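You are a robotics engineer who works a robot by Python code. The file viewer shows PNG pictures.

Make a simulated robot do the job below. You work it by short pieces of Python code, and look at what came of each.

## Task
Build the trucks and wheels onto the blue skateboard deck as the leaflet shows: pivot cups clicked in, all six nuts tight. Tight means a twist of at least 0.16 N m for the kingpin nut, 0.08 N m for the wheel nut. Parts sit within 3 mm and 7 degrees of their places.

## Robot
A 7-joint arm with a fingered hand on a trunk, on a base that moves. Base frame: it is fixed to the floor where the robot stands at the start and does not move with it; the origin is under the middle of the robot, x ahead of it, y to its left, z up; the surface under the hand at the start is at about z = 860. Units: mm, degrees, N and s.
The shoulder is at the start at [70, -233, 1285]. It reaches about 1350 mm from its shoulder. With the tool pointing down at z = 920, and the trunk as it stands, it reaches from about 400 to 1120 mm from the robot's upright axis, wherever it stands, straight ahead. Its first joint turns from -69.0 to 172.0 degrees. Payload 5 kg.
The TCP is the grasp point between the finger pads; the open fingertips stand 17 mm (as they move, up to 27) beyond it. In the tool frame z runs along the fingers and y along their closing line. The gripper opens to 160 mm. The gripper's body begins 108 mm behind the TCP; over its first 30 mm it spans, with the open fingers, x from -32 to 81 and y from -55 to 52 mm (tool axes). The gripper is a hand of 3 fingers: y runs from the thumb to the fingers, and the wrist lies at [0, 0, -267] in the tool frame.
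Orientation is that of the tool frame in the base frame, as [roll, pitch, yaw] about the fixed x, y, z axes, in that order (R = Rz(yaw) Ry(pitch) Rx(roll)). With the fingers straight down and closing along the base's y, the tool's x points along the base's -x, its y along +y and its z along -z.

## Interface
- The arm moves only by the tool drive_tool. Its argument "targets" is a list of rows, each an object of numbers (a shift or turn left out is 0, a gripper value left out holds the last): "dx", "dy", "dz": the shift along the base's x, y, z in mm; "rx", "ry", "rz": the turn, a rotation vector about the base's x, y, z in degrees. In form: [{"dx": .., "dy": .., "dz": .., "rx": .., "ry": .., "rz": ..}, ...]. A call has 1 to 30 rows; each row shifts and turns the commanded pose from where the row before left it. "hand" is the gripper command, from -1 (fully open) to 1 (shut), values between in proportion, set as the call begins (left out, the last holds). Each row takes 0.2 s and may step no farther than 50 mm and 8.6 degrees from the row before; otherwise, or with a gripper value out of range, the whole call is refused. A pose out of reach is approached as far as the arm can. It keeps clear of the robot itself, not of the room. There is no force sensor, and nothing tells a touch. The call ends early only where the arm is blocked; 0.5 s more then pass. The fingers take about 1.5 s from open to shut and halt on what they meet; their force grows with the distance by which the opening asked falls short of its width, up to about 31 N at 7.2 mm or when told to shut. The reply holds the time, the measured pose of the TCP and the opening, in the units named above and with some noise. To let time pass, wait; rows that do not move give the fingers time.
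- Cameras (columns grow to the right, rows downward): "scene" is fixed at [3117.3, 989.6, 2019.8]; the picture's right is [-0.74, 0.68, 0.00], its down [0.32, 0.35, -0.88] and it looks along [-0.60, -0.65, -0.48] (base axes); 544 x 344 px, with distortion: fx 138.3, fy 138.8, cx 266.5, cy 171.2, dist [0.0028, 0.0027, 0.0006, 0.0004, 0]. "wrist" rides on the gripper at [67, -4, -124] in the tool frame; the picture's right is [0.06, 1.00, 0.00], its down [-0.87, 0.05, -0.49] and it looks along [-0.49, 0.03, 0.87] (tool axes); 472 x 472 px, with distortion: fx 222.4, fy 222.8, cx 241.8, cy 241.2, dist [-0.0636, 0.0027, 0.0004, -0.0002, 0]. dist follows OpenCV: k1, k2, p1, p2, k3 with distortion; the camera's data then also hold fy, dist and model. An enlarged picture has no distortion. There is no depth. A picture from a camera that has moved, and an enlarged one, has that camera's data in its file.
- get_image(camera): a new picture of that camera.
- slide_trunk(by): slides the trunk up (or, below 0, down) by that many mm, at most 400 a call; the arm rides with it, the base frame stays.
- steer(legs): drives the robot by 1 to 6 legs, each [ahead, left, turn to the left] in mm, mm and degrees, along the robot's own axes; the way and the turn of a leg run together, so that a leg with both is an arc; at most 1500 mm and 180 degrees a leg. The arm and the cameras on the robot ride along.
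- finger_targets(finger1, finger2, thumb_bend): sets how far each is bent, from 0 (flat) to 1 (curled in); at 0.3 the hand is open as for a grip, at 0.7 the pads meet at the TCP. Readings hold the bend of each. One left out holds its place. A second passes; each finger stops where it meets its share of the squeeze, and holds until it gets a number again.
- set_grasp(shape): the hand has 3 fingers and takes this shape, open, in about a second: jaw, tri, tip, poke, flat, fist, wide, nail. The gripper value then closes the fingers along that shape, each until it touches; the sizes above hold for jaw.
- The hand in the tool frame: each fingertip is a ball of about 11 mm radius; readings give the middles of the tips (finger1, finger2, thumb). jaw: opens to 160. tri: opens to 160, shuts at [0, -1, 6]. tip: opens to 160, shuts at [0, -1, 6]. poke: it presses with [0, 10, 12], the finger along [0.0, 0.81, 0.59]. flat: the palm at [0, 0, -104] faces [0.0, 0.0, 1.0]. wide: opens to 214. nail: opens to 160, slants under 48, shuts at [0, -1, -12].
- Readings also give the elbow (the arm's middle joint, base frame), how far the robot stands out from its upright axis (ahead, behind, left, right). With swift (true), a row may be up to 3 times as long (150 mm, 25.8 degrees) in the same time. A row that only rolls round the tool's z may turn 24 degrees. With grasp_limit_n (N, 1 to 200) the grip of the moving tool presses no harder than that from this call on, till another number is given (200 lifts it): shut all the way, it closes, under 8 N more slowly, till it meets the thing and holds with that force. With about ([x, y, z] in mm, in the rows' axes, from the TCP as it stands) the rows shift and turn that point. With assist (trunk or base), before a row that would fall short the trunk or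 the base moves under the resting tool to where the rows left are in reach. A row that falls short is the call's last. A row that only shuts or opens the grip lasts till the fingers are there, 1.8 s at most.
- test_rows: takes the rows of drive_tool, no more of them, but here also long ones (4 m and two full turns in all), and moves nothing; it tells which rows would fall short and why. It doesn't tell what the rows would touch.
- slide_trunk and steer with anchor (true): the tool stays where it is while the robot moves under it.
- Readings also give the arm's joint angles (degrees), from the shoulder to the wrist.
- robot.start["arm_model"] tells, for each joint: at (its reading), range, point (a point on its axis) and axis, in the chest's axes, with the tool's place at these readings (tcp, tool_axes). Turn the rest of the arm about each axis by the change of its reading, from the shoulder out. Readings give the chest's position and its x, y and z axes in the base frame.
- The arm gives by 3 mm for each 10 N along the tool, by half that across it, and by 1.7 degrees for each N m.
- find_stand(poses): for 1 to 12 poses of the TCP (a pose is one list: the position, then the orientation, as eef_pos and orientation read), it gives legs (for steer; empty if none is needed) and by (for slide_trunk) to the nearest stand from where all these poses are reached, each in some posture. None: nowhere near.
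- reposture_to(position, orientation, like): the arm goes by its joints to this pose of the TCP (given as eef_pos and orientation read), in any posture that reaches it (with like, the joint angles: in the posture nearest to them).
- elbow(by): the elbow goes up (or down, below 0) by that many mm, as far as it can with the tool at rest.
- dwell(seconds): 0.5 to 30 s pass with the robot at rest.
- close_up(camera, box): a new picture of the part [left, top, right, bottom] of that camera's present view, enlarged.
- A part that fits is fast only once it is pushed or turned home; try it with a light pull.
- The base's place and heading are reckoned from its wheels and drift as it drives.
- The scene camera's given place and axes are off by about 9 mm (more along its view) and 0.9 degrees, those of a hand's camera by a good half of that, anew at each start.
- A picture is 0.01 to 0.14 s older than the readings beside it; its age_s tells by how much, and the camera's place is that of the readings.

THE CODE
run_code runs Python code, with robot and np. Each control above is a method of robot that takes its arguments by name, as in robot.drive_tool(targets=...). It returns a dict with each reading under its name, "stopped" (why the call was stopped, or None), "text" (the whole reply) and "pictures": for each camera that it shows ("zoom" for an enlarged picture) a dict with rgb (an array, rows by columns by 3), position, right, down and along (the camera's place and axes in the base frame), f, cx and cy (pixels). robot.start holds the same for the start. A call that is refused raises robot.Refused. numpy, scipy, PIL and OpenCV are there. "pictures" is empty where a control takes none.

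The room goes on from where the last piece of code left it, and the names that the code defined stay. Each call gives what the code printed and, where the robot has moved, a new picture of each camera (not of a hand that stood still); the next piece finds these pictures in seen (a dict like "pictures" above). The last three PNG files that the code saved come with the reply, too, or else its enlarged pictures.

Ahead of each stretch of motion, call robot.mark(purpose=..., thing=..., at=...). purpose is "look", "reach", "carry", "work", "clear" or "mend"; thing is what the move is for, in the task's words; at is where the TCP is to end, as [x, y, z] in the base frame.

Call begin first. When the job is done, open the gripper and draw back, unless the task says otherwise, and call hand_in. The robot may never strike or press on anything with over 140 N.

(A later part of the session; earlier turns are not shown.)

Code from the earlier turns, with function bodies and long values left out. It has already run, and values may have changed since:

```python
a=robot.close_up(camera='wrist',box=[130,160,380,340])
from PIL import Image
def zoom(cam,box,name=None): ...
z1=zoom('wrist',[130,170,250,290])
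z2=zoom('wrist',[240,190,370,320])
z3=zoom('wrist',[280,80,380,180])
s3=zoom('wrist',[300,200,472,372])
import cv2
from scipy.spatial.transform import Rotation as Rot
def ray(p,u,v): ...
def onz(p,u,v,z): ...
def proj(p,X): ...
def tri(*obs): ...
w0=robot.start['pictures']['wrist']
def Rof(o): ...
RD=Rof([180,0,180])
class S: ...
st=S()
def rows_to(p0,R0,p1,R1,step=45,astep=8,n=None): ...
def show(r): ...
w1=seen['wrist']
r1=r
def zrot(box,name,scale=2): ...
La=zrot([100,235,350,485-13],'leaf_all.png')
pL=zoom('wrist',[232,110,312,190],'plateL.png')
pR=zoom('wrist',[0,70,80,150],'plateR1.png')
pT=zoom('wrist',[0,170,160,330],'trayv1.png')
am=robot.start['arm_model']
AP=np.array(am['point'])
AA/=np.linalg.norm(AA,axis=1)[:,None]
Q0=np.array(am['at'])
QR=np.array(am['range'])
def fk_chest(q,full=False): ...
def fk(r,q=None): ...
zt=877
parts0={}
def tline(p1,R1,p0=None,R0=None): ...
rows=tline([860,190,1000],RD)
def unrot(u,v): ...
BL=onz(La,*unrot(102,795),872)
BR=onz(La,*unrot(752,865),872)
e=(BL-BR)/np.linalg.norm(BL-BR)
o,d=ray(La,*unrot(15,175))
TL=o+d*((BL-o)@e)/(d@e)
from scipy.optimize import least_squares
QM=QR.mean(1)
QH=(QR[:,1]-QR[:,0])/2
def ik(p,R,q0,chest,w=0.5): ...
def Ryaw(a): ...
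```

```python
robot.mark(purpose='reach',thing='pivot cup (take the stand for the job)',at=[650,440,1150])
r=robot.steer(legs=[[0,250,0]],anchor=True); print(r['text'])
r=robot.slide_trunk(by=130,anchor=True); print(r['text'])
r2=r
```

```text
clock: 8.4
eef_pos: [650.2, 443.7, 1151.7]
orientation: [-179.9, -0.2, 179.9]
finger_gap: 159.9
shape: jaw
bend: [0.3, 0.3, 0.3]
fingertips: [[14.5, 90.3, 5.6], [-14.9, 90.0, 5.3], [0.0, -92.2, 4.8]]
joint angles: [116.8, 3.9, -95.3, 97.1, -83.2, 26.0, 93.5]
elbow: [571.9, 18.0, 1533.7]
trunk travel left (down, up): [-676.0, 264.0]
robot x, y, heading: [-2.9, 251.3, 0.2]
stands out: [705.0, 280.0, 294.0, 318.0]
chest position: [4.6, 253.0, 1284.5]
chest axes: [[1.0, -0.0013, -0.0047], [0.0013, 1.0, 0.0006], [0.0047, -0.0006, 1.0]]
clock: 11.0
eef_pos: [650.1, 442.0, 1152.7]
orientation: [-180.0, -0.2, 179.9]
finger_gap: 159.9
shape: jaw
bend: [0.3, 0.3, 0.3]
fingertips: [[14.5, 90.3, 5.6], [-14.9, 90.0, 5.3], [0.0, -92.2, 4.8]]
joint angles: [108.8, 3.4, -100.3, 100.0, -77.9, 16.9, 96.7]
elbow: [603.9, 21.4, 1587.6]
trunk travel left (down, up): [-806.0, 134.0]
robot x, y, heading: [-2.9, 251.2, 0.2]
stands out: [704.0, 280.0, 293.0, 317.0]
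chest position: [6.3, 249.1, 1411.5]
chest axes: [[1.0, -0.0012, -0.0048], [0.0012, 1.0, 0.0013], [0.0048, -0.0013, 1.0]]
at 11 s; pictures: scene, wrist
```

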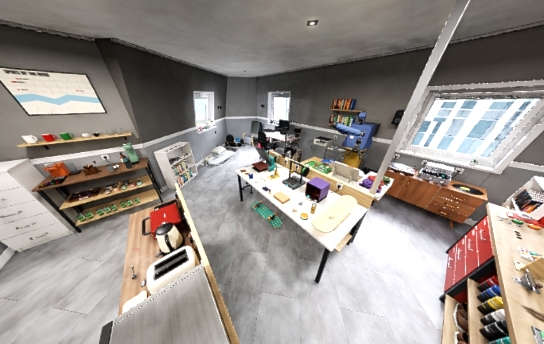

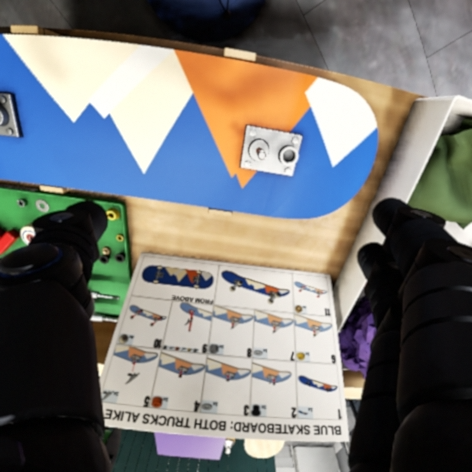

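```python
import pickle
w2=seen['wrist']; pL2=zoom('wrist',[232,110,312,190])
print(w1['position'],w2['position'],w1['along']*100,w2['along']*100)
for uv1 in ((122,132),(322,354)): print(proj(pL2,onz(pL,*uv1,953)))
VIEWS={'w0':w0,'w1':w1,'w2':w2}
def go(p=None,R=None,hand=None,step=45,astep=8,n=None,via=None,quiet=False,**kw):
    """straight (or via a list of (p,R)) move of the commanded pose"""
    pts=list(via or [])+[(p,R)];rows=[];p0,R0=st.p.copy(),st.R
    for k,(pp,RR) in enumerate(pts):
        pp=p0 if pp is None else np.array(pp,float);RR=R0 if RR is None else RR
        rows+=rows_to(p0,R0,pp,RR,step,astep,n if k==len(pts)-1 else None);p0,R0=pp,RR
    return drive(rows,hand,quiet,**kw)
def drive(rows,hand=None,quiet=False,**kw):
    if hand is not None: kw['hand']=float(hand)
    for i in range(0,len(rows),30):
        ch=rows[i:i+30]
        r=robot.drive_tool(targets=ch,**kw)
        for w in ch:
            st.p=st.p+np.array([w.get('dx',0),w.get('dy',0),w.get('dz',0)]);st.R=Rot.from_rotvec([w.get('rx',0),w.get('ry',0),w.get('rz',0)],degrees=True)*st.R
        st.last=r;st.log.append((st.p.copy(),st.R,r))
        if r['stopped']: print('STOPPED',r['text']);break
    if not quiet: show(r);print('  cmd',st.p,st.R.as_euler('xyz',degrees=True))
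    return r
def hv(gap): return 1-2*gap/160
st.p=np.array([650.2,442.5,1151.5]);st.R=RD
robot.mark(purpose='reach',thing='pivot cup',at=[845,170,1010])
r=robot.set_grasp(shape='nail');print(r['text'])
r=go([845,170,1010],Ryaw(85),hand=hv(36))
print(r['text'])
```

```text
[ 584.   436.5 1276.6] [ 583.7  437.9 1277.4] [ 49.35   3.41 -86.9 ] [ 48.67   3.05 -87.3 ]
[120.17 145.46]
[319.69 365.44]
clock: 11.9
eef_pos: [650.0, 442.4, 1152.7]
orientation: [-180.0, -0.2, 179.9]
finger_gap: 159.9
shape: nail
bend: [0.3, 0.3, 0.3]
fingertips: [[14.5, 90.3, 5.6], [-14.9, 90.0, 5.3], [0.0, -92.2, 4.8]]
joint angles: [108.8, 3.4, -100.3, 100.0, -77.9, 16.8, 96.7]
elbow: [603.9, 21.4, 1587.6]
trunk travel left (down, up): [-806.0, 134.0]
robot x, y, heading: [-2.9, 251.2, 0.2]
stands out: [703.0, 280.0, 293.0, 317.0]
chest position: [6.4, 249.2, 1411.6]
chest axes: [[1.0, -0.0012, -0.0048], [0.0012, 1.0, 0.0012], [0.0048, -0.0012, 1.0]]
t 14.6 pos [845.7, 170.0, 1011.2] ori [-180.0, -0.3, -95.1] gap 35.0 stop None
  q [108.0, 18.1, -125.9, 88.8, -60.5, 17.2, -15.1] tips [[14.5, 29.3, -11.8], [-15.6, 29.1, -12.3], [0.5, -30.6, -13.1]] bend [0.66, 0.66, 0.51]
  cmd [ 845.  170. 1010.] [-180.    0.  -95.]
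clock: 14.6
eef_pos: [845.7, 170.0, 1011.2]
orientation: [-180.0, -0.3, -95.1]
finger_gap: 35.0
shape: nail
bend: [0.66, 0.66, 0.51]
fingertips: [[14.5, 29.3, -11.8], [-15.6, 29.1, -12.3], [0.5, -30.6, -13.1]]
joint angles: [108.0, 18.1, -125.9, 88.8, -60.5, 17.2, -15.1]
elbow: [596.6, -127.8, 1563.6]
joints allow a turn about the tool's z of: [190.0, -160.0]
trunk travel left (down, up): [-806.0, 134.0]
robot x, y, heading: [-2.9, 251.2, 0.2]
stands out: [940.0, 280.0, 280.0, 480.0]
chest position: [6.6, 249.6, 1415.5]
chest axes: [[1.0, -0.0012, -0.0053], [0.0012, 1.0, 0.0026], [0.0053, -0.0026, 1.0]]
at 15 s; pictures: scene, wrist, 036_zoom.png
```

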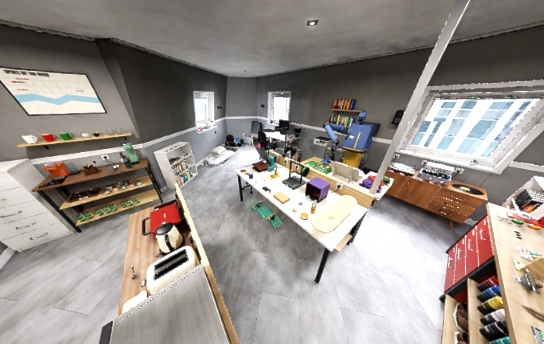

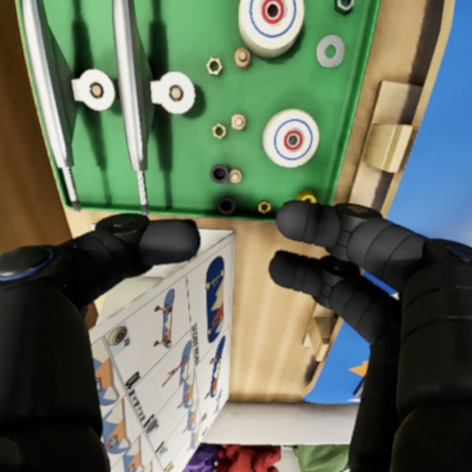

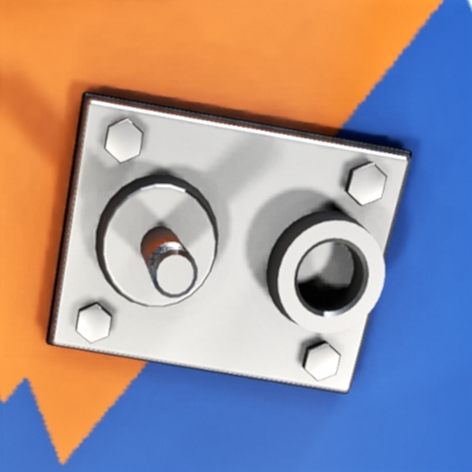

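```python
w3=seen['wrist']; r3=st.last; VIEWS['w3']=w3
def zs(box,name,scale=2,gamma=1.0,cam='wrist'):
    p=zoom(cam,box); im=(255*(p['rgb']/255.)**gamma).astype(np.uint8)
    im=Image.fromarray(im); im.resize((int(im.size[0]*scale),int(im.size[1]*scale)),Image.BICUBIC).save(name); return p
f3=zs([150,160,330,340],'a.png',2,0.5)
c3=zs([195,140,285,230],'b.png',2,0.7)
h3=zs([20,0,240,220],'c.png',2)
```

```text
at 15 s; pictures: a.png, b.png, c.png
```

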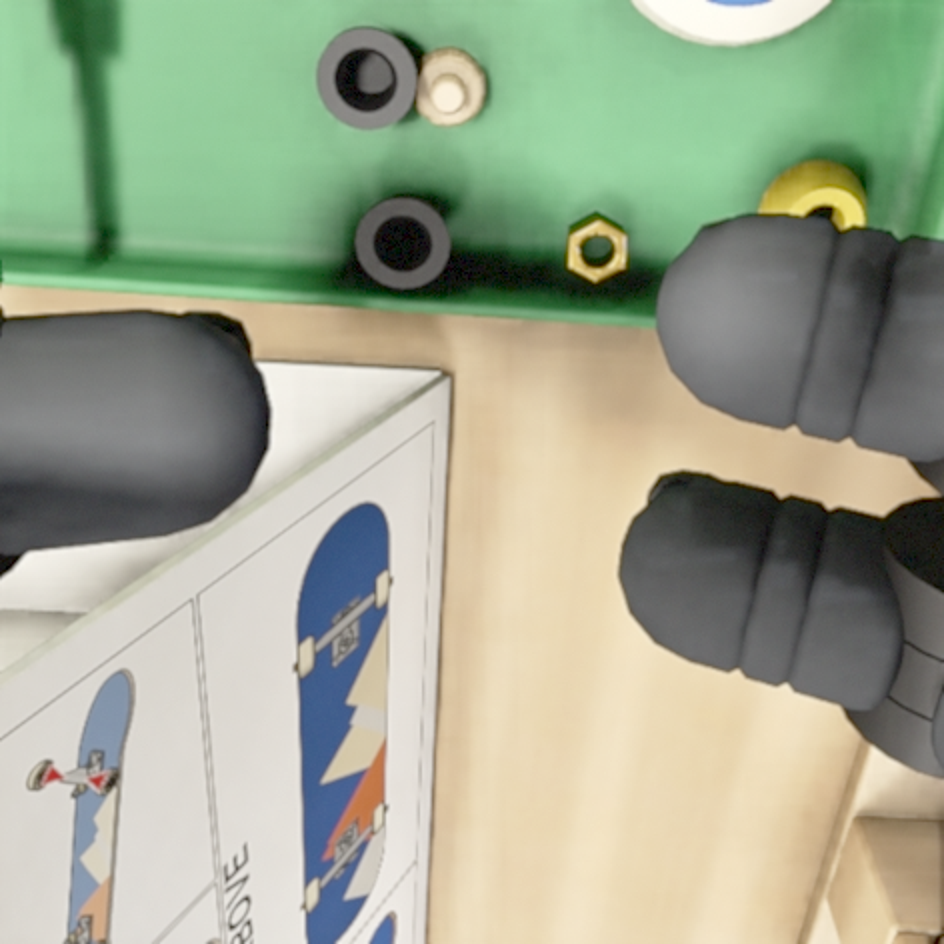

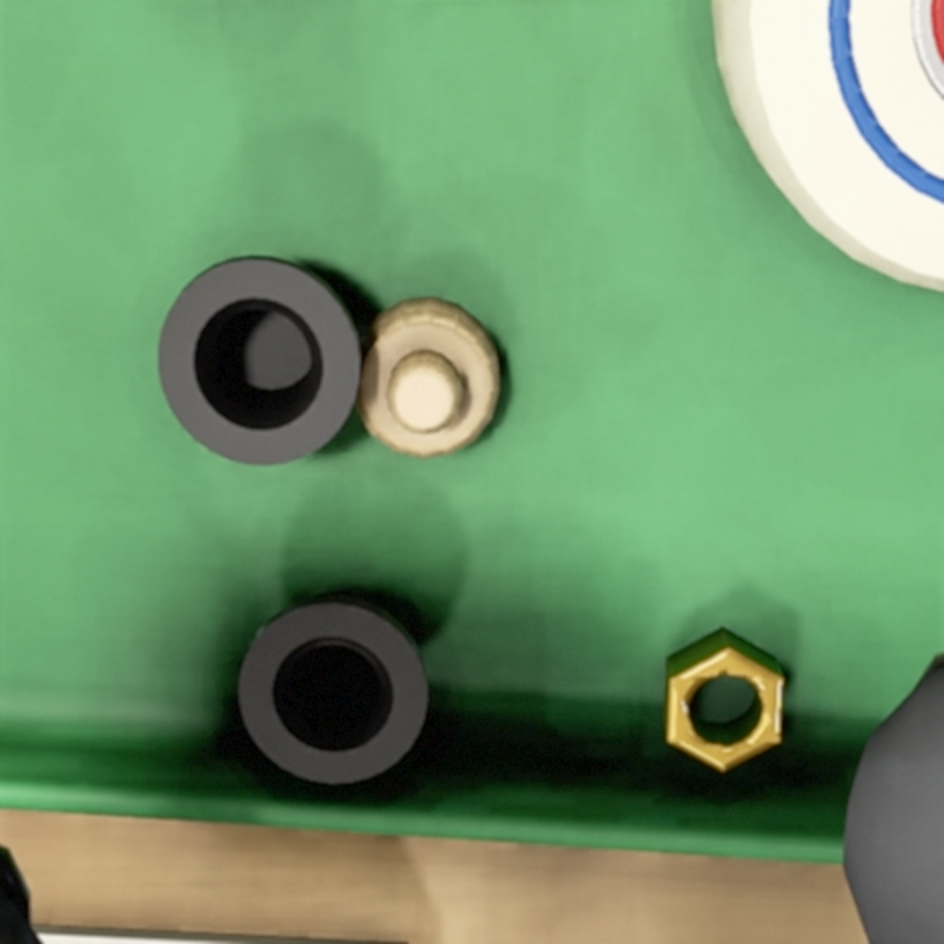

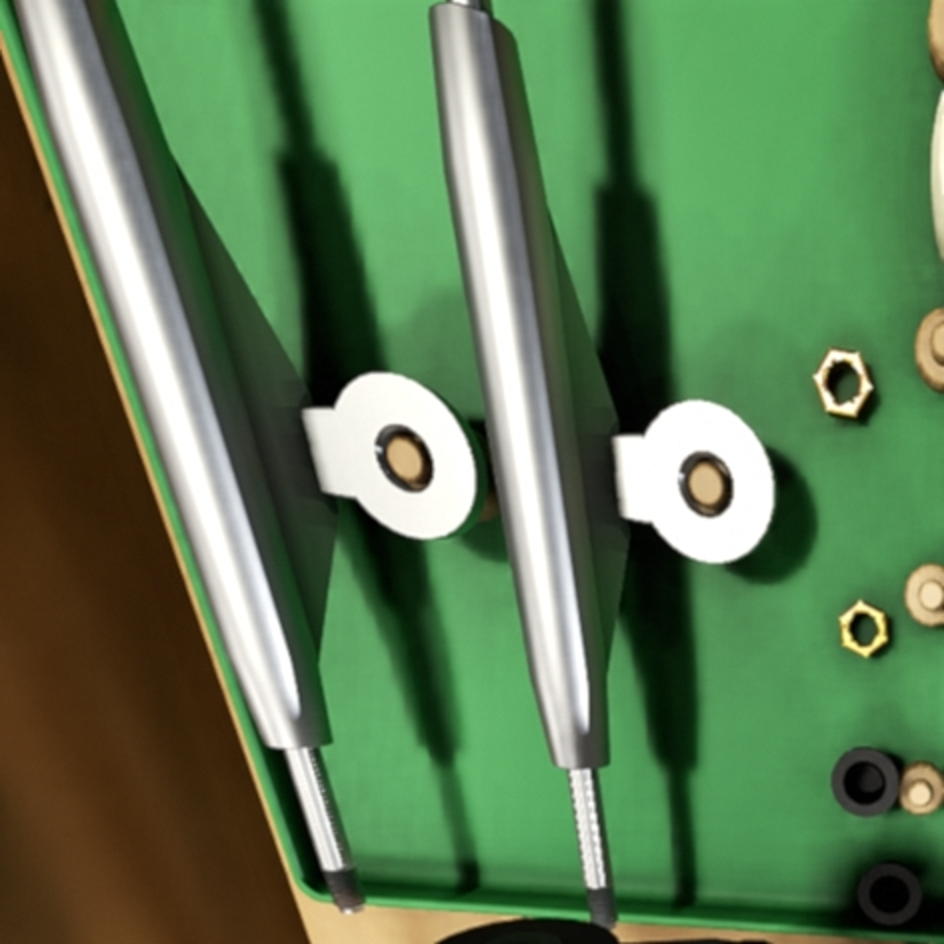

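```python
from scipy.ndimage import map_coordinates,gaussian_filter
from PIL import ImageDraw
def basis(n):
    n=np.array(n,float);n/=np.linalg.norm(n);a=np.cross(n,[0,1,0] if abs(n[1])<.9 else [1,0,0]);a/=np.linalg.norm(a);return a,np.cross(n,a),n
def circ(c,r,n=(0,0,1),th=None):
    a,b,_=basis(n);th=np.linspace(0,2*np.pi,72,endpoint=False) if th is None else th
    return np.array(c)+r*(np.cos(th)[:,None]*a+np.sin(th)[:,None]*b)
def edgepts(p,uv,nrm,win,sign=0,gam=0.7):
    key='_g%g'%gam
    if key not in p: p[key]=np.stack([gaussian_filter((p['rgb'][...,k]/255.)**gam,0.8) for k in range(3)])
    G=p[key];s=np.arange(-win,win+.01,.25)
    P=uv[:,None,:]+s[None,:,None]*nrm[:,None,:]
    V=np.stack([map_coordinates(G[k],[P[...,1],P[...,0]],order=1,mode='nearest') for k in range(3)])
    D=np.gradient(V,axis=2)*4
    g=np.linalg.norm(D,axis=0) if sign==0 else np.clip(sign*D.sum(0),0,None)/1.7
    g=gaussian_filter(g,(0,2))
    i=np.argmax(g*np.exp(-(s/(1.5*win))**2),1);ar=np.arange(len(i))
    ok=(i>1)&(i<len(s)-2)&(g[ar,i]>0.008);H,W=p['rgb'].shape[:2]
    ok&=(uv[:,0]>3)&(uv[:,0]<W-4)&(uv[:,1]>3)&(uv[:,1]<H-4)
    i2=np.clip(i,1,len(s)-2);den=g[ar,i2-1]-2*g[ar,i2]+g[ar,i2+1];off=np.where(den<0,.5*(g[ar,i2-1]-g[ar,i2+1])/np.where(den<0,den,-1),0)
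    return uv+(s[i2]+off*.25)[:,None]*nrm,ok
def fitc(p,c,r,n=(0,0,1),wins=(6,3,2),sign=0,arc=None,fixr=False,gam=0.7):
    """3D circle with normal n; the plane is kept (r free) or r is kept (plane free). arc: picture angles (deg, 0=right, 90=down) to be used"""
    a,b,n=basis(n);c=np.array(c,float);o=np.array(p['position'],float);r0=r
    for win in wins:
        th=np.linspace(0,2*np.pi,120,endpoint=False);uv=proj(p,circ(c,r,n,th));uv2=proj(p,circ(c,r,n,th+.01));t=uv2-uv;nr=np.c_[t[:,1],-t[:,0]];nr/=np.linalg.norm(nr,axis=1)[:,None]
        cc=proj(p,c);nr*=np.sign(((uv-cc)*nr).sum(1))[:,None]
        E,ok=edgepts(p,uv,nr,win,sign,gam)
        if arc is not None:
            ang=np.degrees(np.arctan2(uv[:,1]-cc[1],uv[:,0]-cc[0]));m=np.zeros(len(ang),bool)
            for a0,a1 in arc: m|=((ang-a0)%360)<=((a1-a0)%360)
            ok&=m
        E=E[ok];D=np.array([ray(p,*e)[1] for e in E]);X=o+D*(((c-o)@n)/(D@n))[:,None];xy=np.c_[(X-c)@a,(X-c)@b]
        px=np.linalg.norm(c-o)/p['f']
        s=least_squares(lambda v:np.hypot(xy[:,0]-v[0],xy[:,1]-v[1])-v[2],[0,0,r],loss='cauchy',f_scale=px*.5)
        c=c+s.x[0]*a+s.x[1]*b;r=s.x[2]
    res=float(np.median(abs(s.fun))/px)
    if fixr: c=o+(c-o)*r0/r;r=r0
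    return dict(c=c,r=r,E=E,res=res,n=n,p=p)
def fitpx(p,u,v,rpx,z,**k):
    c=onz(p,u,v,z);r=rpx*((c-p['position'])@p['along'])/p['f'];return fitc(p,c,r,**k)
def tile(fs,name='t.png',cols=4,sz=300,gam=0.7):
    W=Image.new('RGB',(cols*sz,sz*((len(fs)+cols-1)//cols)))
    for i,(nm,f) in enumerate(fs):
        p=f['p'];uv=proj(p,circ(f['c'],f['r'],f['n']));cc=uv.mean(0);h=max(np.ptp(uv,axis=0))*.8+4
        im=Image.fromarray((255*(p['rgb']/255.)**gam).astype(np.uint8)).transform((sz,sz),Image.EXTENT,(cc[0]-h+.5,cc[1]-h+.5,cc[0]+h+.5,cc[1]+h+.5),Image.BICUBIC);d=ImageDraw.Draw(im)
        for q in (uv-cc+h)*sz/(2*h): d.ellipse([q[0]-1.5,q[1]-1.5,q[0]+.5,q[1]+.5],fill=(255,0,255))
        d.text((3,3),'%s r%.2f e%.2f'%(nm,f['r'],f['res']),fill=(255,0,0));W.paste(im,((i%cols)*sz,(i//cols)*sz))
    W.save(name)
wB3=zoom('wrist',[250,97,335,182]); wA3=zoom('wrist',[235,0,355,120]); rg3=zoom('wrist',[60,20,210,170]); nu3=zoom('wrist',[180,45,275,140])
OBS=[]
def ob(name,view,f): OBS.append((name,view,f));return (name+' '+view,f)
fs=[ob('cupA','w3',fitpx(c3,130,180,50,894)),ob('cupB','w3',fitpx(c3,167,346,47,894)),
 ob('cupA','w0',fitpx(z2,296,270,17,894,wins=(3,2,1.5),arc=[(20,200)])),ob('cupB','w0',fitpx(z2,355,265,17,894,wins=(3,2,1.5),arc=[(-20,200)])),
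 ob('washD','w0',fitpx(z2,145,89,23,879)),ob('washD','w1',fitpx(pT,137,114,20,879)),
 ob('ring1','w0',fitpx(z2,173,319,24,907,arc=[(140,40)],wins=(3,2,1.5))),ob('ring1','w3',fitpx(h3,353,241,38,907,arc=[(220,140)])),
 ob('ring2','w0',fitpx(z2,145,401,22,907,arc=[(150,220),(-40,40)],wins=(3,2,1.5))),ob('ring2','w3',fitpx(h3,203,228,39,907,arc=[(220,140)]))]
tile(fs)
for n,f in fs: print(n,f['c'],round(f['r'],2))
Image.fromarray(np.hstack([wB3['rgb'],wA3['rgb'],nu3['rgb']])).save('u.png')
```

```text
cupA w3 [869.95 155.48 894.  ] 10.52
cupB w3 [864.42 191.76 894.  ] 10.56
cupA w0 [865.41 160.27 894.  ] 11.32
cupB w0 [860.91 196.9  894.  ] 10.53
washD w0 [755.54  49.18 879.  ] 13.52
washD w1 [751.63  48.62 879.  ] 13.53
ring1 w0 [899.12  84.34 907.  ] 17.0
ring1 w3 [902.32  79.93 907.  ] 16.66
ring2 w0 [972.69  77.44 907.  ] 16.96
ring2 w3 [974.65  72.86 907.  ] 16.65
at 15 s; pictures: t.png, u.png
```

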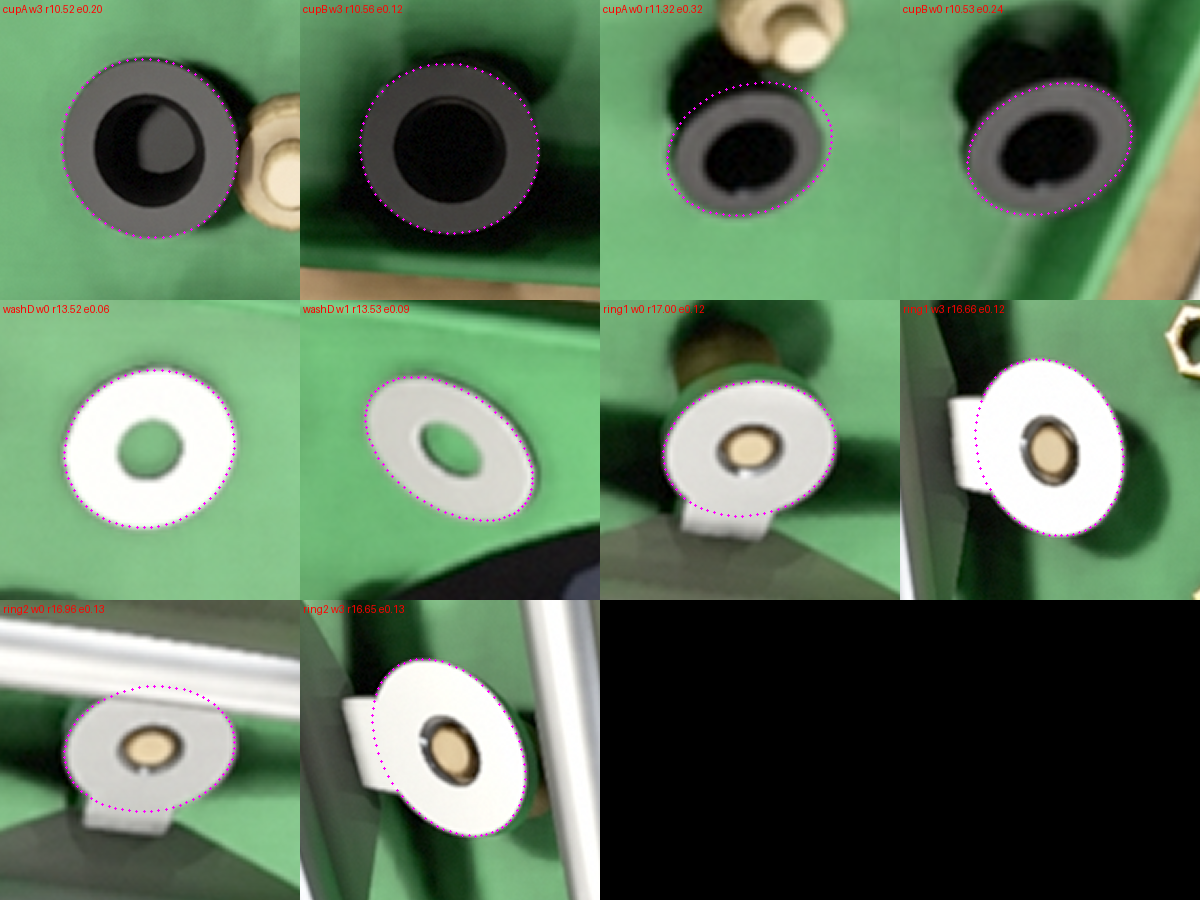

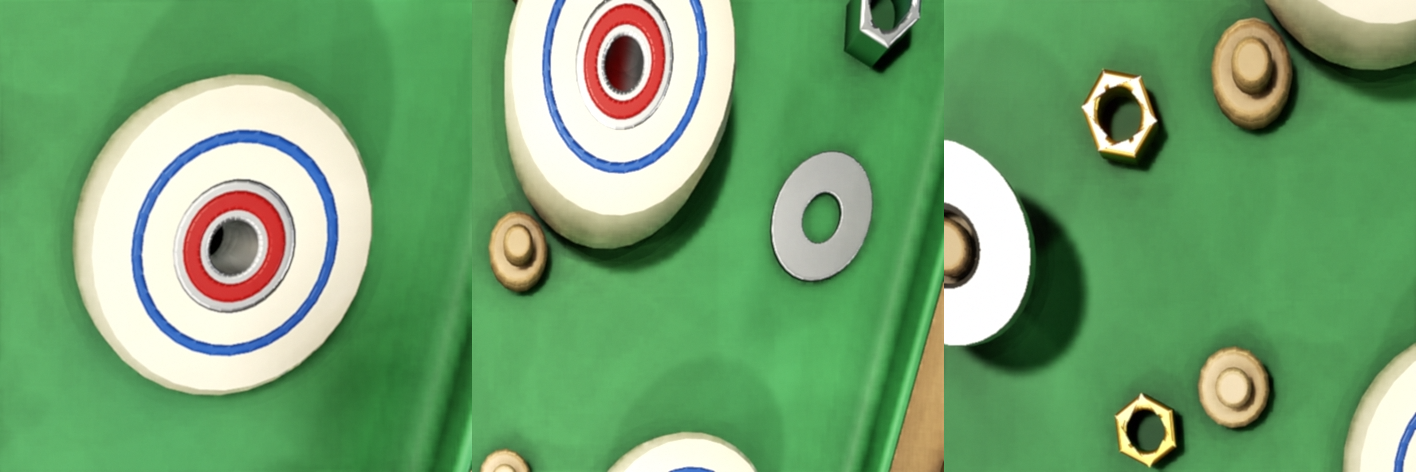

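```python
def camR(p):
    M=np.array([p['right'],p['down'],p['along']],float).T;U,_,Vt=np.linalg.svd(M);return U@Vt
for r,p in ((robot.start,w0),(r1,w1),(r2,w2),(r3,w3)):
    R=Rof(r['orientation'])
    print('cam in tool',R.inv().apply(p['position']-np.array(r['eef_pos'])), Rot.from_matrix(R.inv().as_matrix()@camR(p)).as_euler('xyz',degrees=True))
Rm0=Rot.from_matrix([Rof(r['orientation']).inv().as_matrix()@camR(p) for r,p in ((robot.start,w0),(r1,w1),(r2,w2),(r3,w3))]).mean().as_matrix()
tm0=np.array([67,-3.6,-124.5])
def intool(p,Rm=None,tm=None):
    Rm=Rm0 if Rm is None else Rm;tm=tm0 if tm is None else tm
    q={k:v for k,v in p.items()};q['position']=np.array(tm,float);q['right'],q['down'],q['along']=Rm[:,0],Rm[:,1],Rm[:,2];return q
def sph(p,c,r):
    d=np.array(c)-p['position'];L=np.linalg.norm(d);return proj(p,circ(np.array(c)-d/L*r*r/L,r*np.sqrt(1-r*r/L/L),d))
def overlay(p,curves,name,scale=2,gam=0.5,cols=((255,0,255),(255,0,0),(0,255,255),(255,255,0),(0,255,0),(255,128,0))):
    im=Image.fromarray((255*(p['rgb']/255.)**gam).astype(np.uint8));im=im.resize((im.size[0]*scale,im.size[1]*scale),Image.BICUBIC);d=ImageDraw.Draw(im)
    for i,uv in enumerate(curves):
        for q in (np.atleast_2d(uv)+.5)*scale: d.ellipse([q[0]-1.5,q[1]-1.5,q[0]+.5,q[1]+.5],fill=cols[i%len(cols)])
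    im.save(name)
q=intool(f3);overlay(q,[sph(q,c,11) for c in r3['fingertips']],'a.png')
q=intool(w0);overlay(q,[sph(q,c,11) for c in r1['fingertips']],'b.png')
```

```text
cam in tool [  67.02   -2.98 -127.19] [-29.45   0.06  86.39]
cam in tool [  66.04   -2.86 -125.06] [-29.33   0.    86.44]
cam in tool [  66.83   -4.22 -124.47] [-29.39   0.08  86.48]
cam in tool [  67.34   -4.34 -125.35] [-29.46  -0.11  86.35]
at 15 s; pictures: a.png, b.png
```

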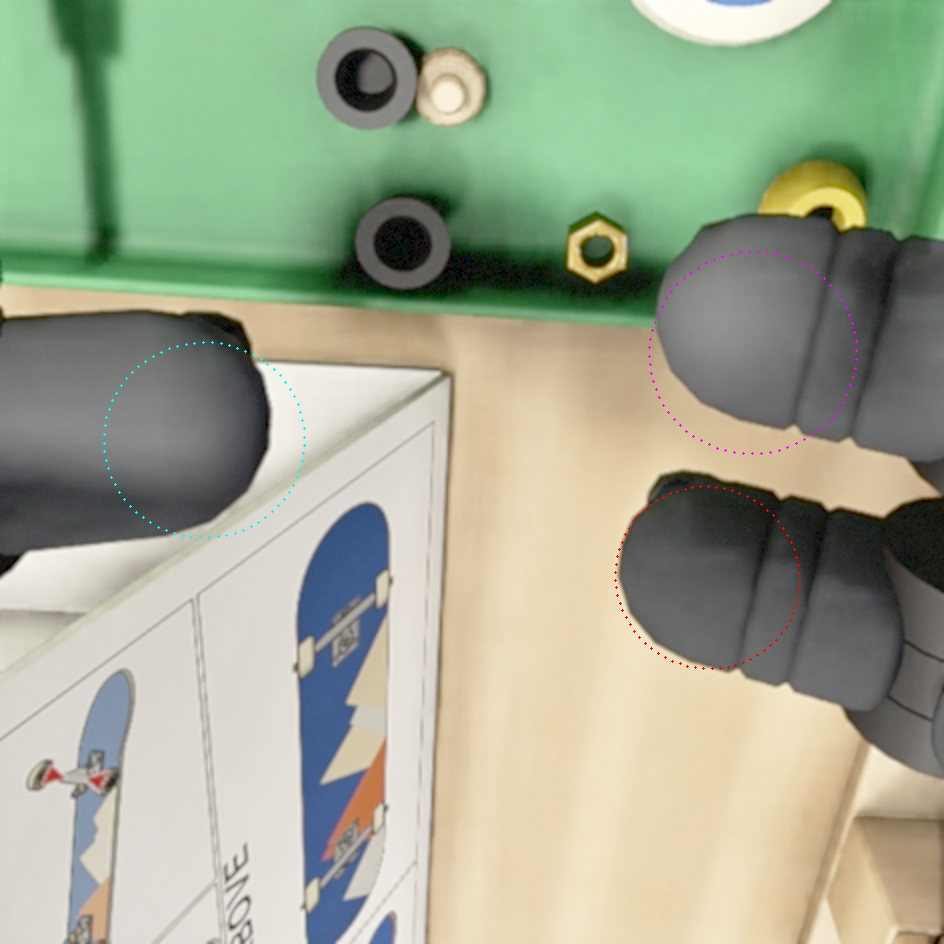

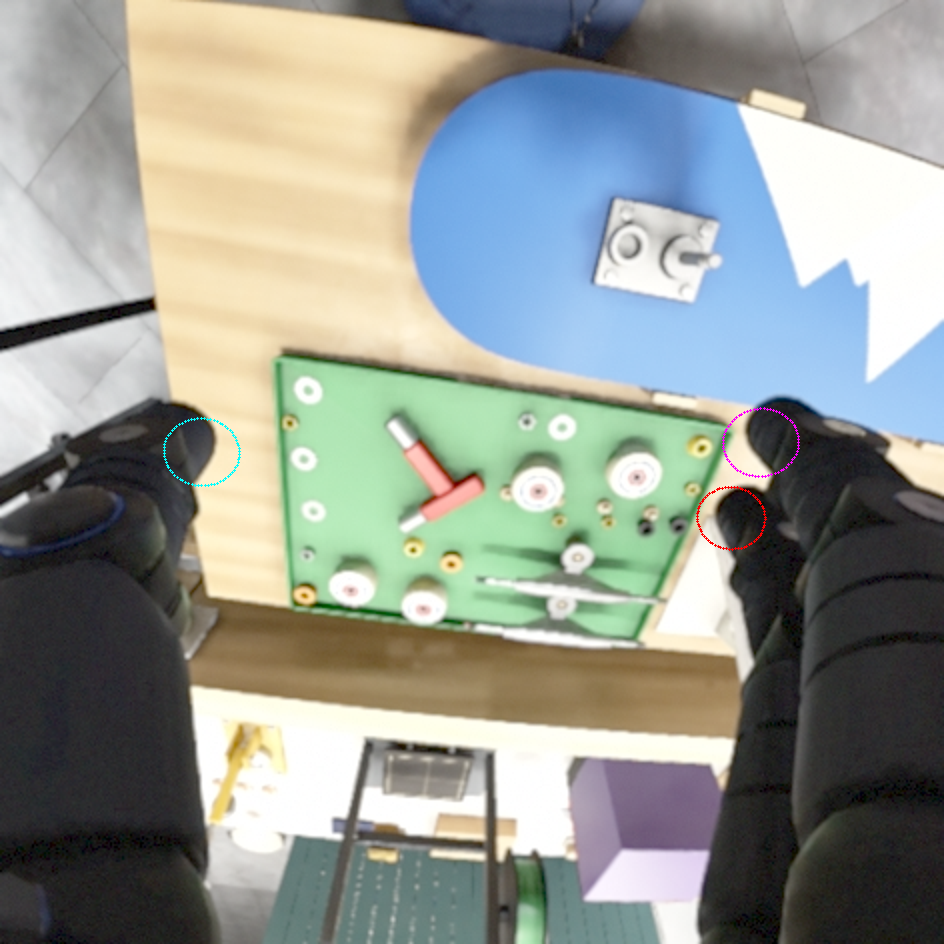

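```python
OBS=[o for o in OBS if not(o[0]=='cupA' and o[1]=='w0')]
fs=[ob('washD','w3',fitpx(wA3,350,217,50,879,wins=(10,5,3,2))),
 ob('whBred','w3',fitpx(wB3,235,246,52,911,wins=(5,3,2),sign=1)),ob('whBred','w0',fitpx(z2,278,177,16,911,wins=(3,2,1.5),sign=1)),
 ob('whBblue','w3',fitpx(wB3,235,243,103,911,wins=(6,3,2),sign=1)),ob('whBblue','w0',fitpx(z2,278,177,32,911,wins=(3,2,1.5),sign=1)),
 ob('whAblue','w3',fitpx(wA3,152,62,78,911,wins=(6,3,2),sign=1)),ob('whAblue','w0',fitpx(z2,103,201,31,911,wins=(3,2,1.5),sign=1)),
 ob('peg4','w3',fitpx(c3,211,198,17,897,wins=(3,2,1.5),sign=-1)),ob('peg3','w3',fitpx(nu3,289,389,14,897,wins=(3,2,1.5),sign=-1)),
 ob('Lpiv','w1',fitpx(pL,333,268,52,968,wins=(5,3,2),sign=-1,arc=[(130,330)])),ob('Lpiv','w2',fitpx(pL2,333,276,52,968,wins=(5,3,2),sign=-1,arc=[(130,330)])),
 ob('cupA','w0',fitpx(z2,296,270,10,894,wins=(2,1.5),sign=1))]
tile(fs)
for n,f in fs: print(n,f['c'],round(f['r'],2))
```

```text
washD w3 [759.56  45.28 879.  ] 13.37
whBred w3 [796.53 121.78 911.  ] 9.03
whBred w0 [791.28 125.81 911.  ] 8.97
whBblue w3 [796.5  121.79 911.  ] 18.23
whBblue w0 [791.4  125.92 911.  ] 18.45
whAblue w3 [818.41  25.05 911.  ] 18.17
whAblue w0 [813.51  28.19 911.  ] 18.44
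peg4 w3 [852.89 158.67 897.  ] 3.1
peg3 w3 [847.77 105.19 897.  ] 3.13
Lpiv w1 [624.99 503.22 968.  ] 12.36
Lpiv w2 [623.78 503.79 968.  ] 12.33
cupA w0 [866.53 160.48 894.  ] 6.24
at 15 s; pictures: t.png
```

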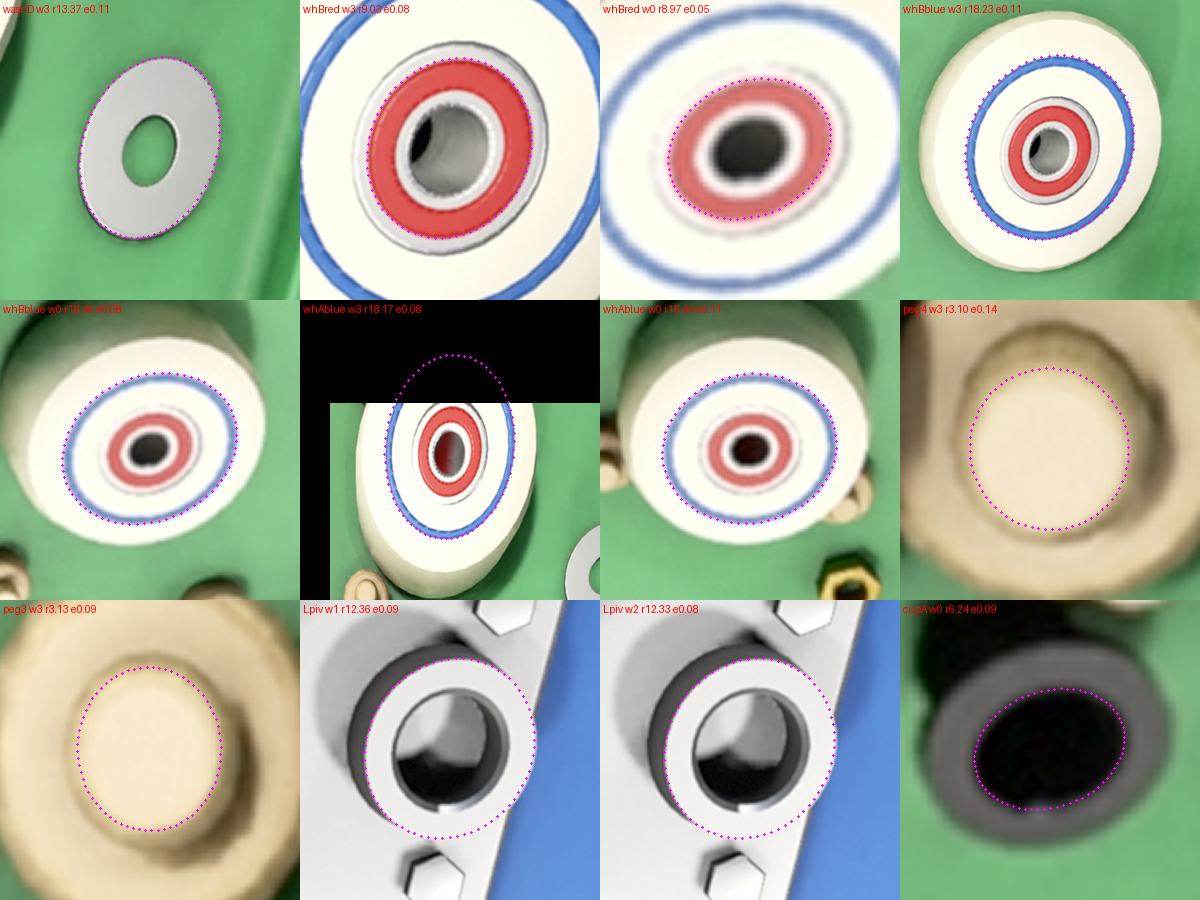

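```python
PO=[]  # name, view, pic, uv, sigma(px)
def addc(name,view,f,s=.35): PO.append((name,view,f['p'],proj(f['p'],f['c']),s))
def addp(name,view,p,u,v,s=1.2): PO.append((name,view,p,np.array([u,v],float),s))
for n,v,f in OBS: addc(n,v,f)
for n,a_,b_ in (('Rb2',(z3,333,173),(pR,24,168)),('Rb4',(z3,284,314),(pR,79,338)),('Rcorner',(z3,296,341),(pR,139,371)),('knutB',(z2,84,78),(pT,70,104)),('wnutB',(z2,380,199),(pT,363,202)),('cupB',None,(pT,362,254)),('cupA',None,(pT,319,258)),('whAblue',None,(pT,104,204))):
    if a_: addp(n,'w0',*a_,s=1.5)
    addp(n,'w1',*b_,s=1.5)
addp('wnutB','w3',c3,362,354);addp('wnutC','w0',z2,140,254);addp('wnutC','w3',nu3,176,113);addp('wnutD','w0',z2,228,257);addp('wnutD','w3',nu3,202,427)
# tie w1 and w2
sift=cv2.SIFT_create()
def match(pa,pb,ratio=.7):
    ka,da=sift.detectAndCompute(cv2.cvtColor(pa['rgb'],cv2.COLOR_RGB2GRAY),None);kb,db=sift.detectAndCompute(cv2.cvtColor(pb['rgb'],cv2.COLOR_RGB2GRAY),None)
    return [(np.array(ka[m.queryIdx].pt),np.array(kb[m.trainIdx].pt)) for m,n in cv2.BFMatcher().knnMatch(da,db,k=2) if m.distance<ratio*n.distance]
ZP={'Lpiv':(968,6)}
OLD={'w0','w1'}
cal=S();cal.dt=np.zeros(3);cal.dr=np.zeros(3);cal.vw={}
def corr(p,dt=None,dr=None,vw=None,base=None):
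    dt=cal.dt if dt is None else dt;dr=cal.dr if dr is None else dr
    R=camR(p);t=np.array(p['position'],float)+R@(Rm0.T@dt);R=R@Rot.from_rotvec(np.radians(dr)).as_matrix()
    if vw is not None: t=t+vw[:3];R=Rot.from_rotvec(np.radians(vw[3:])).as_matrix()@R
    if base is not None:
        B=Rot.from_euler('z',base[2],degrees=True).as_matrix();t=B@(t-[700,200,0])+[700+base[0],200+base[1],0];R=B@R
    q=dict(p);q['position']=t;q['right'],q['down'],q['along']=R[:,0],R[:,1],R[:,2];return q
def bundle(sv=.4,sa=.05,verbose=True):
    from collections import Counter
    cnt=Counter((o[0]) for o in {(o[0],o[1]) for o in PO});obs=[o for o in PO if cnt[o[0]]>1]
    names=sorted({o[0] for o in obs});views=sorted({o[1] for o in obs})
    X0=[]
    for n in names:
        oo=[o for o in obs if o[0]==n]
        X0.append(onz(oo[0][2],*oo[0][3],ZP[n][0]) if n in ZP else tri(*[(corr(o[2]),*o[3]) for o in oo])[0])
    nv=len(views);vi={v:i for i,v in enumerate(views)};ni={n:i for i,n in enumerate(names)}
    V=np.array([vi[o[1]] for o in obs]);N=np.array([ni[o[0]] for o in obs]);Rg=np.array([camR(o[2]) for o in obs]);tg=np.array([o[2]['position'] for o in obs],float)
    dc=np.array([camR(o[2]).T@ray(o[2],*o[3])[1] for o in obs]);xy=dc[:,:2]/dc[:,2:];wt=np.array([o[2]['f']/o[4] for o in obs]);old=np.array([o[1] in OLD for o in obs])
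    def un(x): return x[:3],x[3:6],x[6:9],x[9:9+6*nv].reshape(-1,6),x[9+6*nv:].reshape(-1,3)
    def f(x):
        dt,dr,b,vw,X=un(x)
        t=tg+Rg@(Rm0.T@dt)+vw[V,:3];R=Rot.from_rotvec(np.radians(vw[:,3:])).as_matrix()[V]@Rg@Rot.from_rotvec(np.radians(dr)).as_matrix()
        B=Rot.from_euler('z',b[2],degrees=True).as_matrix();t[old]=(t[old]-[700,200,0])@B.T+[700+b[0],200+b[1],0];R[old]=B@R[old]
        c=np.einsum('nji,nj->ni',R,X[N]-t);e=(c[:,:2]/c[:,2:]-xy)*wt[:,None]
        return np.r_[e.ravel(),dt/3.5,dr/.4,b/[1.5,1.5,.15],(vw/([sv]*3+[sa]*3)).ravel(),[(X[ni[n],2]-z)/s for n,(z,s) in ZP.items() if n in ni]]
    s=least_squares(f,np.r_[cal.dt,cal.dr,np.zeros(3+6*nv),np.ravel(X0)],loss='soft_l1',f_scale=2,x_scale='jac')
    dt,dr,b,vw,X=un(s.x);cal.dt,cal.dr,cal.base=dt.copy(),dr.copy(),b.copy();cal.vw=dict(zip(views,vw));cal.X=dict(zip(names,X))
    sd=np.sqrt(np.diag(np.linalg.inv(s.jac.T@s.jac)));e=s.fun[:2*len(obs)].reshape(-1,2)
    print('dt',dt,'+-',sd[:3],'dr',dr,'+-',sd[3:6],'base',b,'rms',np.sqrt((e**2).mean()).round(2),'cost',round(s.cost,1))
    if verbose:
        for v in views: print(' ',v,cal.vw[v])
        for n in names: print(' ',n,cal.X[n],'+-',sd[9+6*nv+3*ni[n]:][:3],[(o[1],round(float(np.linalg.norm(ee)),1)) for o,ee in zip(obs,e) if o[0]==n])
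bundle()
```

```text
dt [-8.12  1.44 -0.03] +- [1.11 1.15 3.5 ] dr [ 0.33  0.16 -0.39] +- [0.12 0.11 0.1 ] base [-1.11  0.23 -0.04] rms 0.23 cost 5.9
  w0 [-0.03 -0.1  -0.1  -0.02  0.01 -0.02]
  w1 [-0.04  0.11 -0.07  0.02  0.01  0.01]
  w2 [ 0.12 -0.05  0.01 -0.   -0.01 -0.  ]
  w3 [-0.05  0.03  0.16  0.    0.    0.01]
  Lpiv [629.83 504.98 968.04] +- [1.14 1.71 6.  ] [('w1', 0.1), ('w2', 0.1)]
  Rb2 [574.02 114.6  952.64] +- [0.91 1.09 3.6 ] [('w0', 0.1), ('w1', 0.1)]
  Rb4 [615.19 110.6  954.2 ] +- [0.9  1.05 3.59] [('w0', 0.1), ('w1', 0.0)]
  Rcorner [623.48 119.34 949.4 ] +- [0.89 1.04 3.59] [('w0', 0.1), ('w1', 0.1)]
  cupA [869.09 162.76 892.78] +- [0.89 0.76 3.62] [('w3', 0.1), ('w0', 0.2), ('w1', 0.5)]
  cupB [863.23 199.07 892.83] +- [0.86 0.73 3.62] [('w3', 0.1), ('w0', 0.1), ('w1', 0.6)]
  knutB [751.71  14.15 885.62] +- [1.23 1.21 3.78] [('w0', 0.4), ('w1', 0.5)]
  ring1 [902.36  87.1  905.48] +- [1.02 0.84 3.64] [('w0', 0.1), ('w3', 0.0)]
  ring2 [975.35  80.53 905.56] +- [1.13 0.86 3.7 ] [('w0', 0.1), ('w3', 0.0)]
  washD [759.07  51.13 878.35] +- [0.9  0.88 3.59] [('w0', 0.4), ('w1', 0.2), ('w3', 0.2)]
  whAblue [818.06  30.77 908.71] +- [0.97 0.9  3.6 ] [('w3', 0.1), ('w0', 0.2), ('w1', 1.1)]
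  whBblue [795.26 128.54 908.69] +- [0.85 0.81 3.59] [('w3', 0.0), ('w0', 0.0)]
  whBred [795.24 128.55 908.47] +- [0.85 0.81 3.59] [('w3', 0.0), ('w0', 0.1)]
  wnutB [818.55 204.53 884.5 ] +- [0.84 0.81 3.7 ] [('w0', 0.5), ('w1', 0.2), ('w3', 0.2)]
  wnutC [868.59  63.76 885.1 ] +- [1.01 0.89 3.83] [('w0', 0.2), ('w3', 0.1)]
  wnutD [867.11 119.82 885.33] +- [0.97 0.83 3.91] [('w0', 0.8), ('w3', 0.3)]
at 15 s; pictures: none, as the robot has not moved
```

```python
def toolcam(p,dz=None):
    dt=cal.dt.copy()
    if dz is not None: dt[2]=dz
    return intool(p,Rm0@Rot.from_rotvec(np.radians(cal.dr)).as_matrix(),tm0+dt)
cs=[]
for dz in (0,3,6):
    q=toolcam(f3,dz);cs.append(np.vstack([sph(q,c,11) for c in r3['fingertips']]))
overlay(f3,cs,'a.png')
cs=[]
for dz in (0,3,6):
    q=toolcam(s3,dz);cs.append(np.vstack([sph(q,c,11) for c in r1['fingertips'][:2]]))
overlay(s3,cs,'b.png',gam=.4)
cs=[]
for dz in (0,3,6):
    q=toolcam(pT,dz);cs.append(np.vstack([sph(q,c,11) for c in r1['fingertips'][2:]]))
overlay(pT,cs,'c.png',gam=.4)
```

```text
at 15 s; pictures: a.png, b.png, c.png
```

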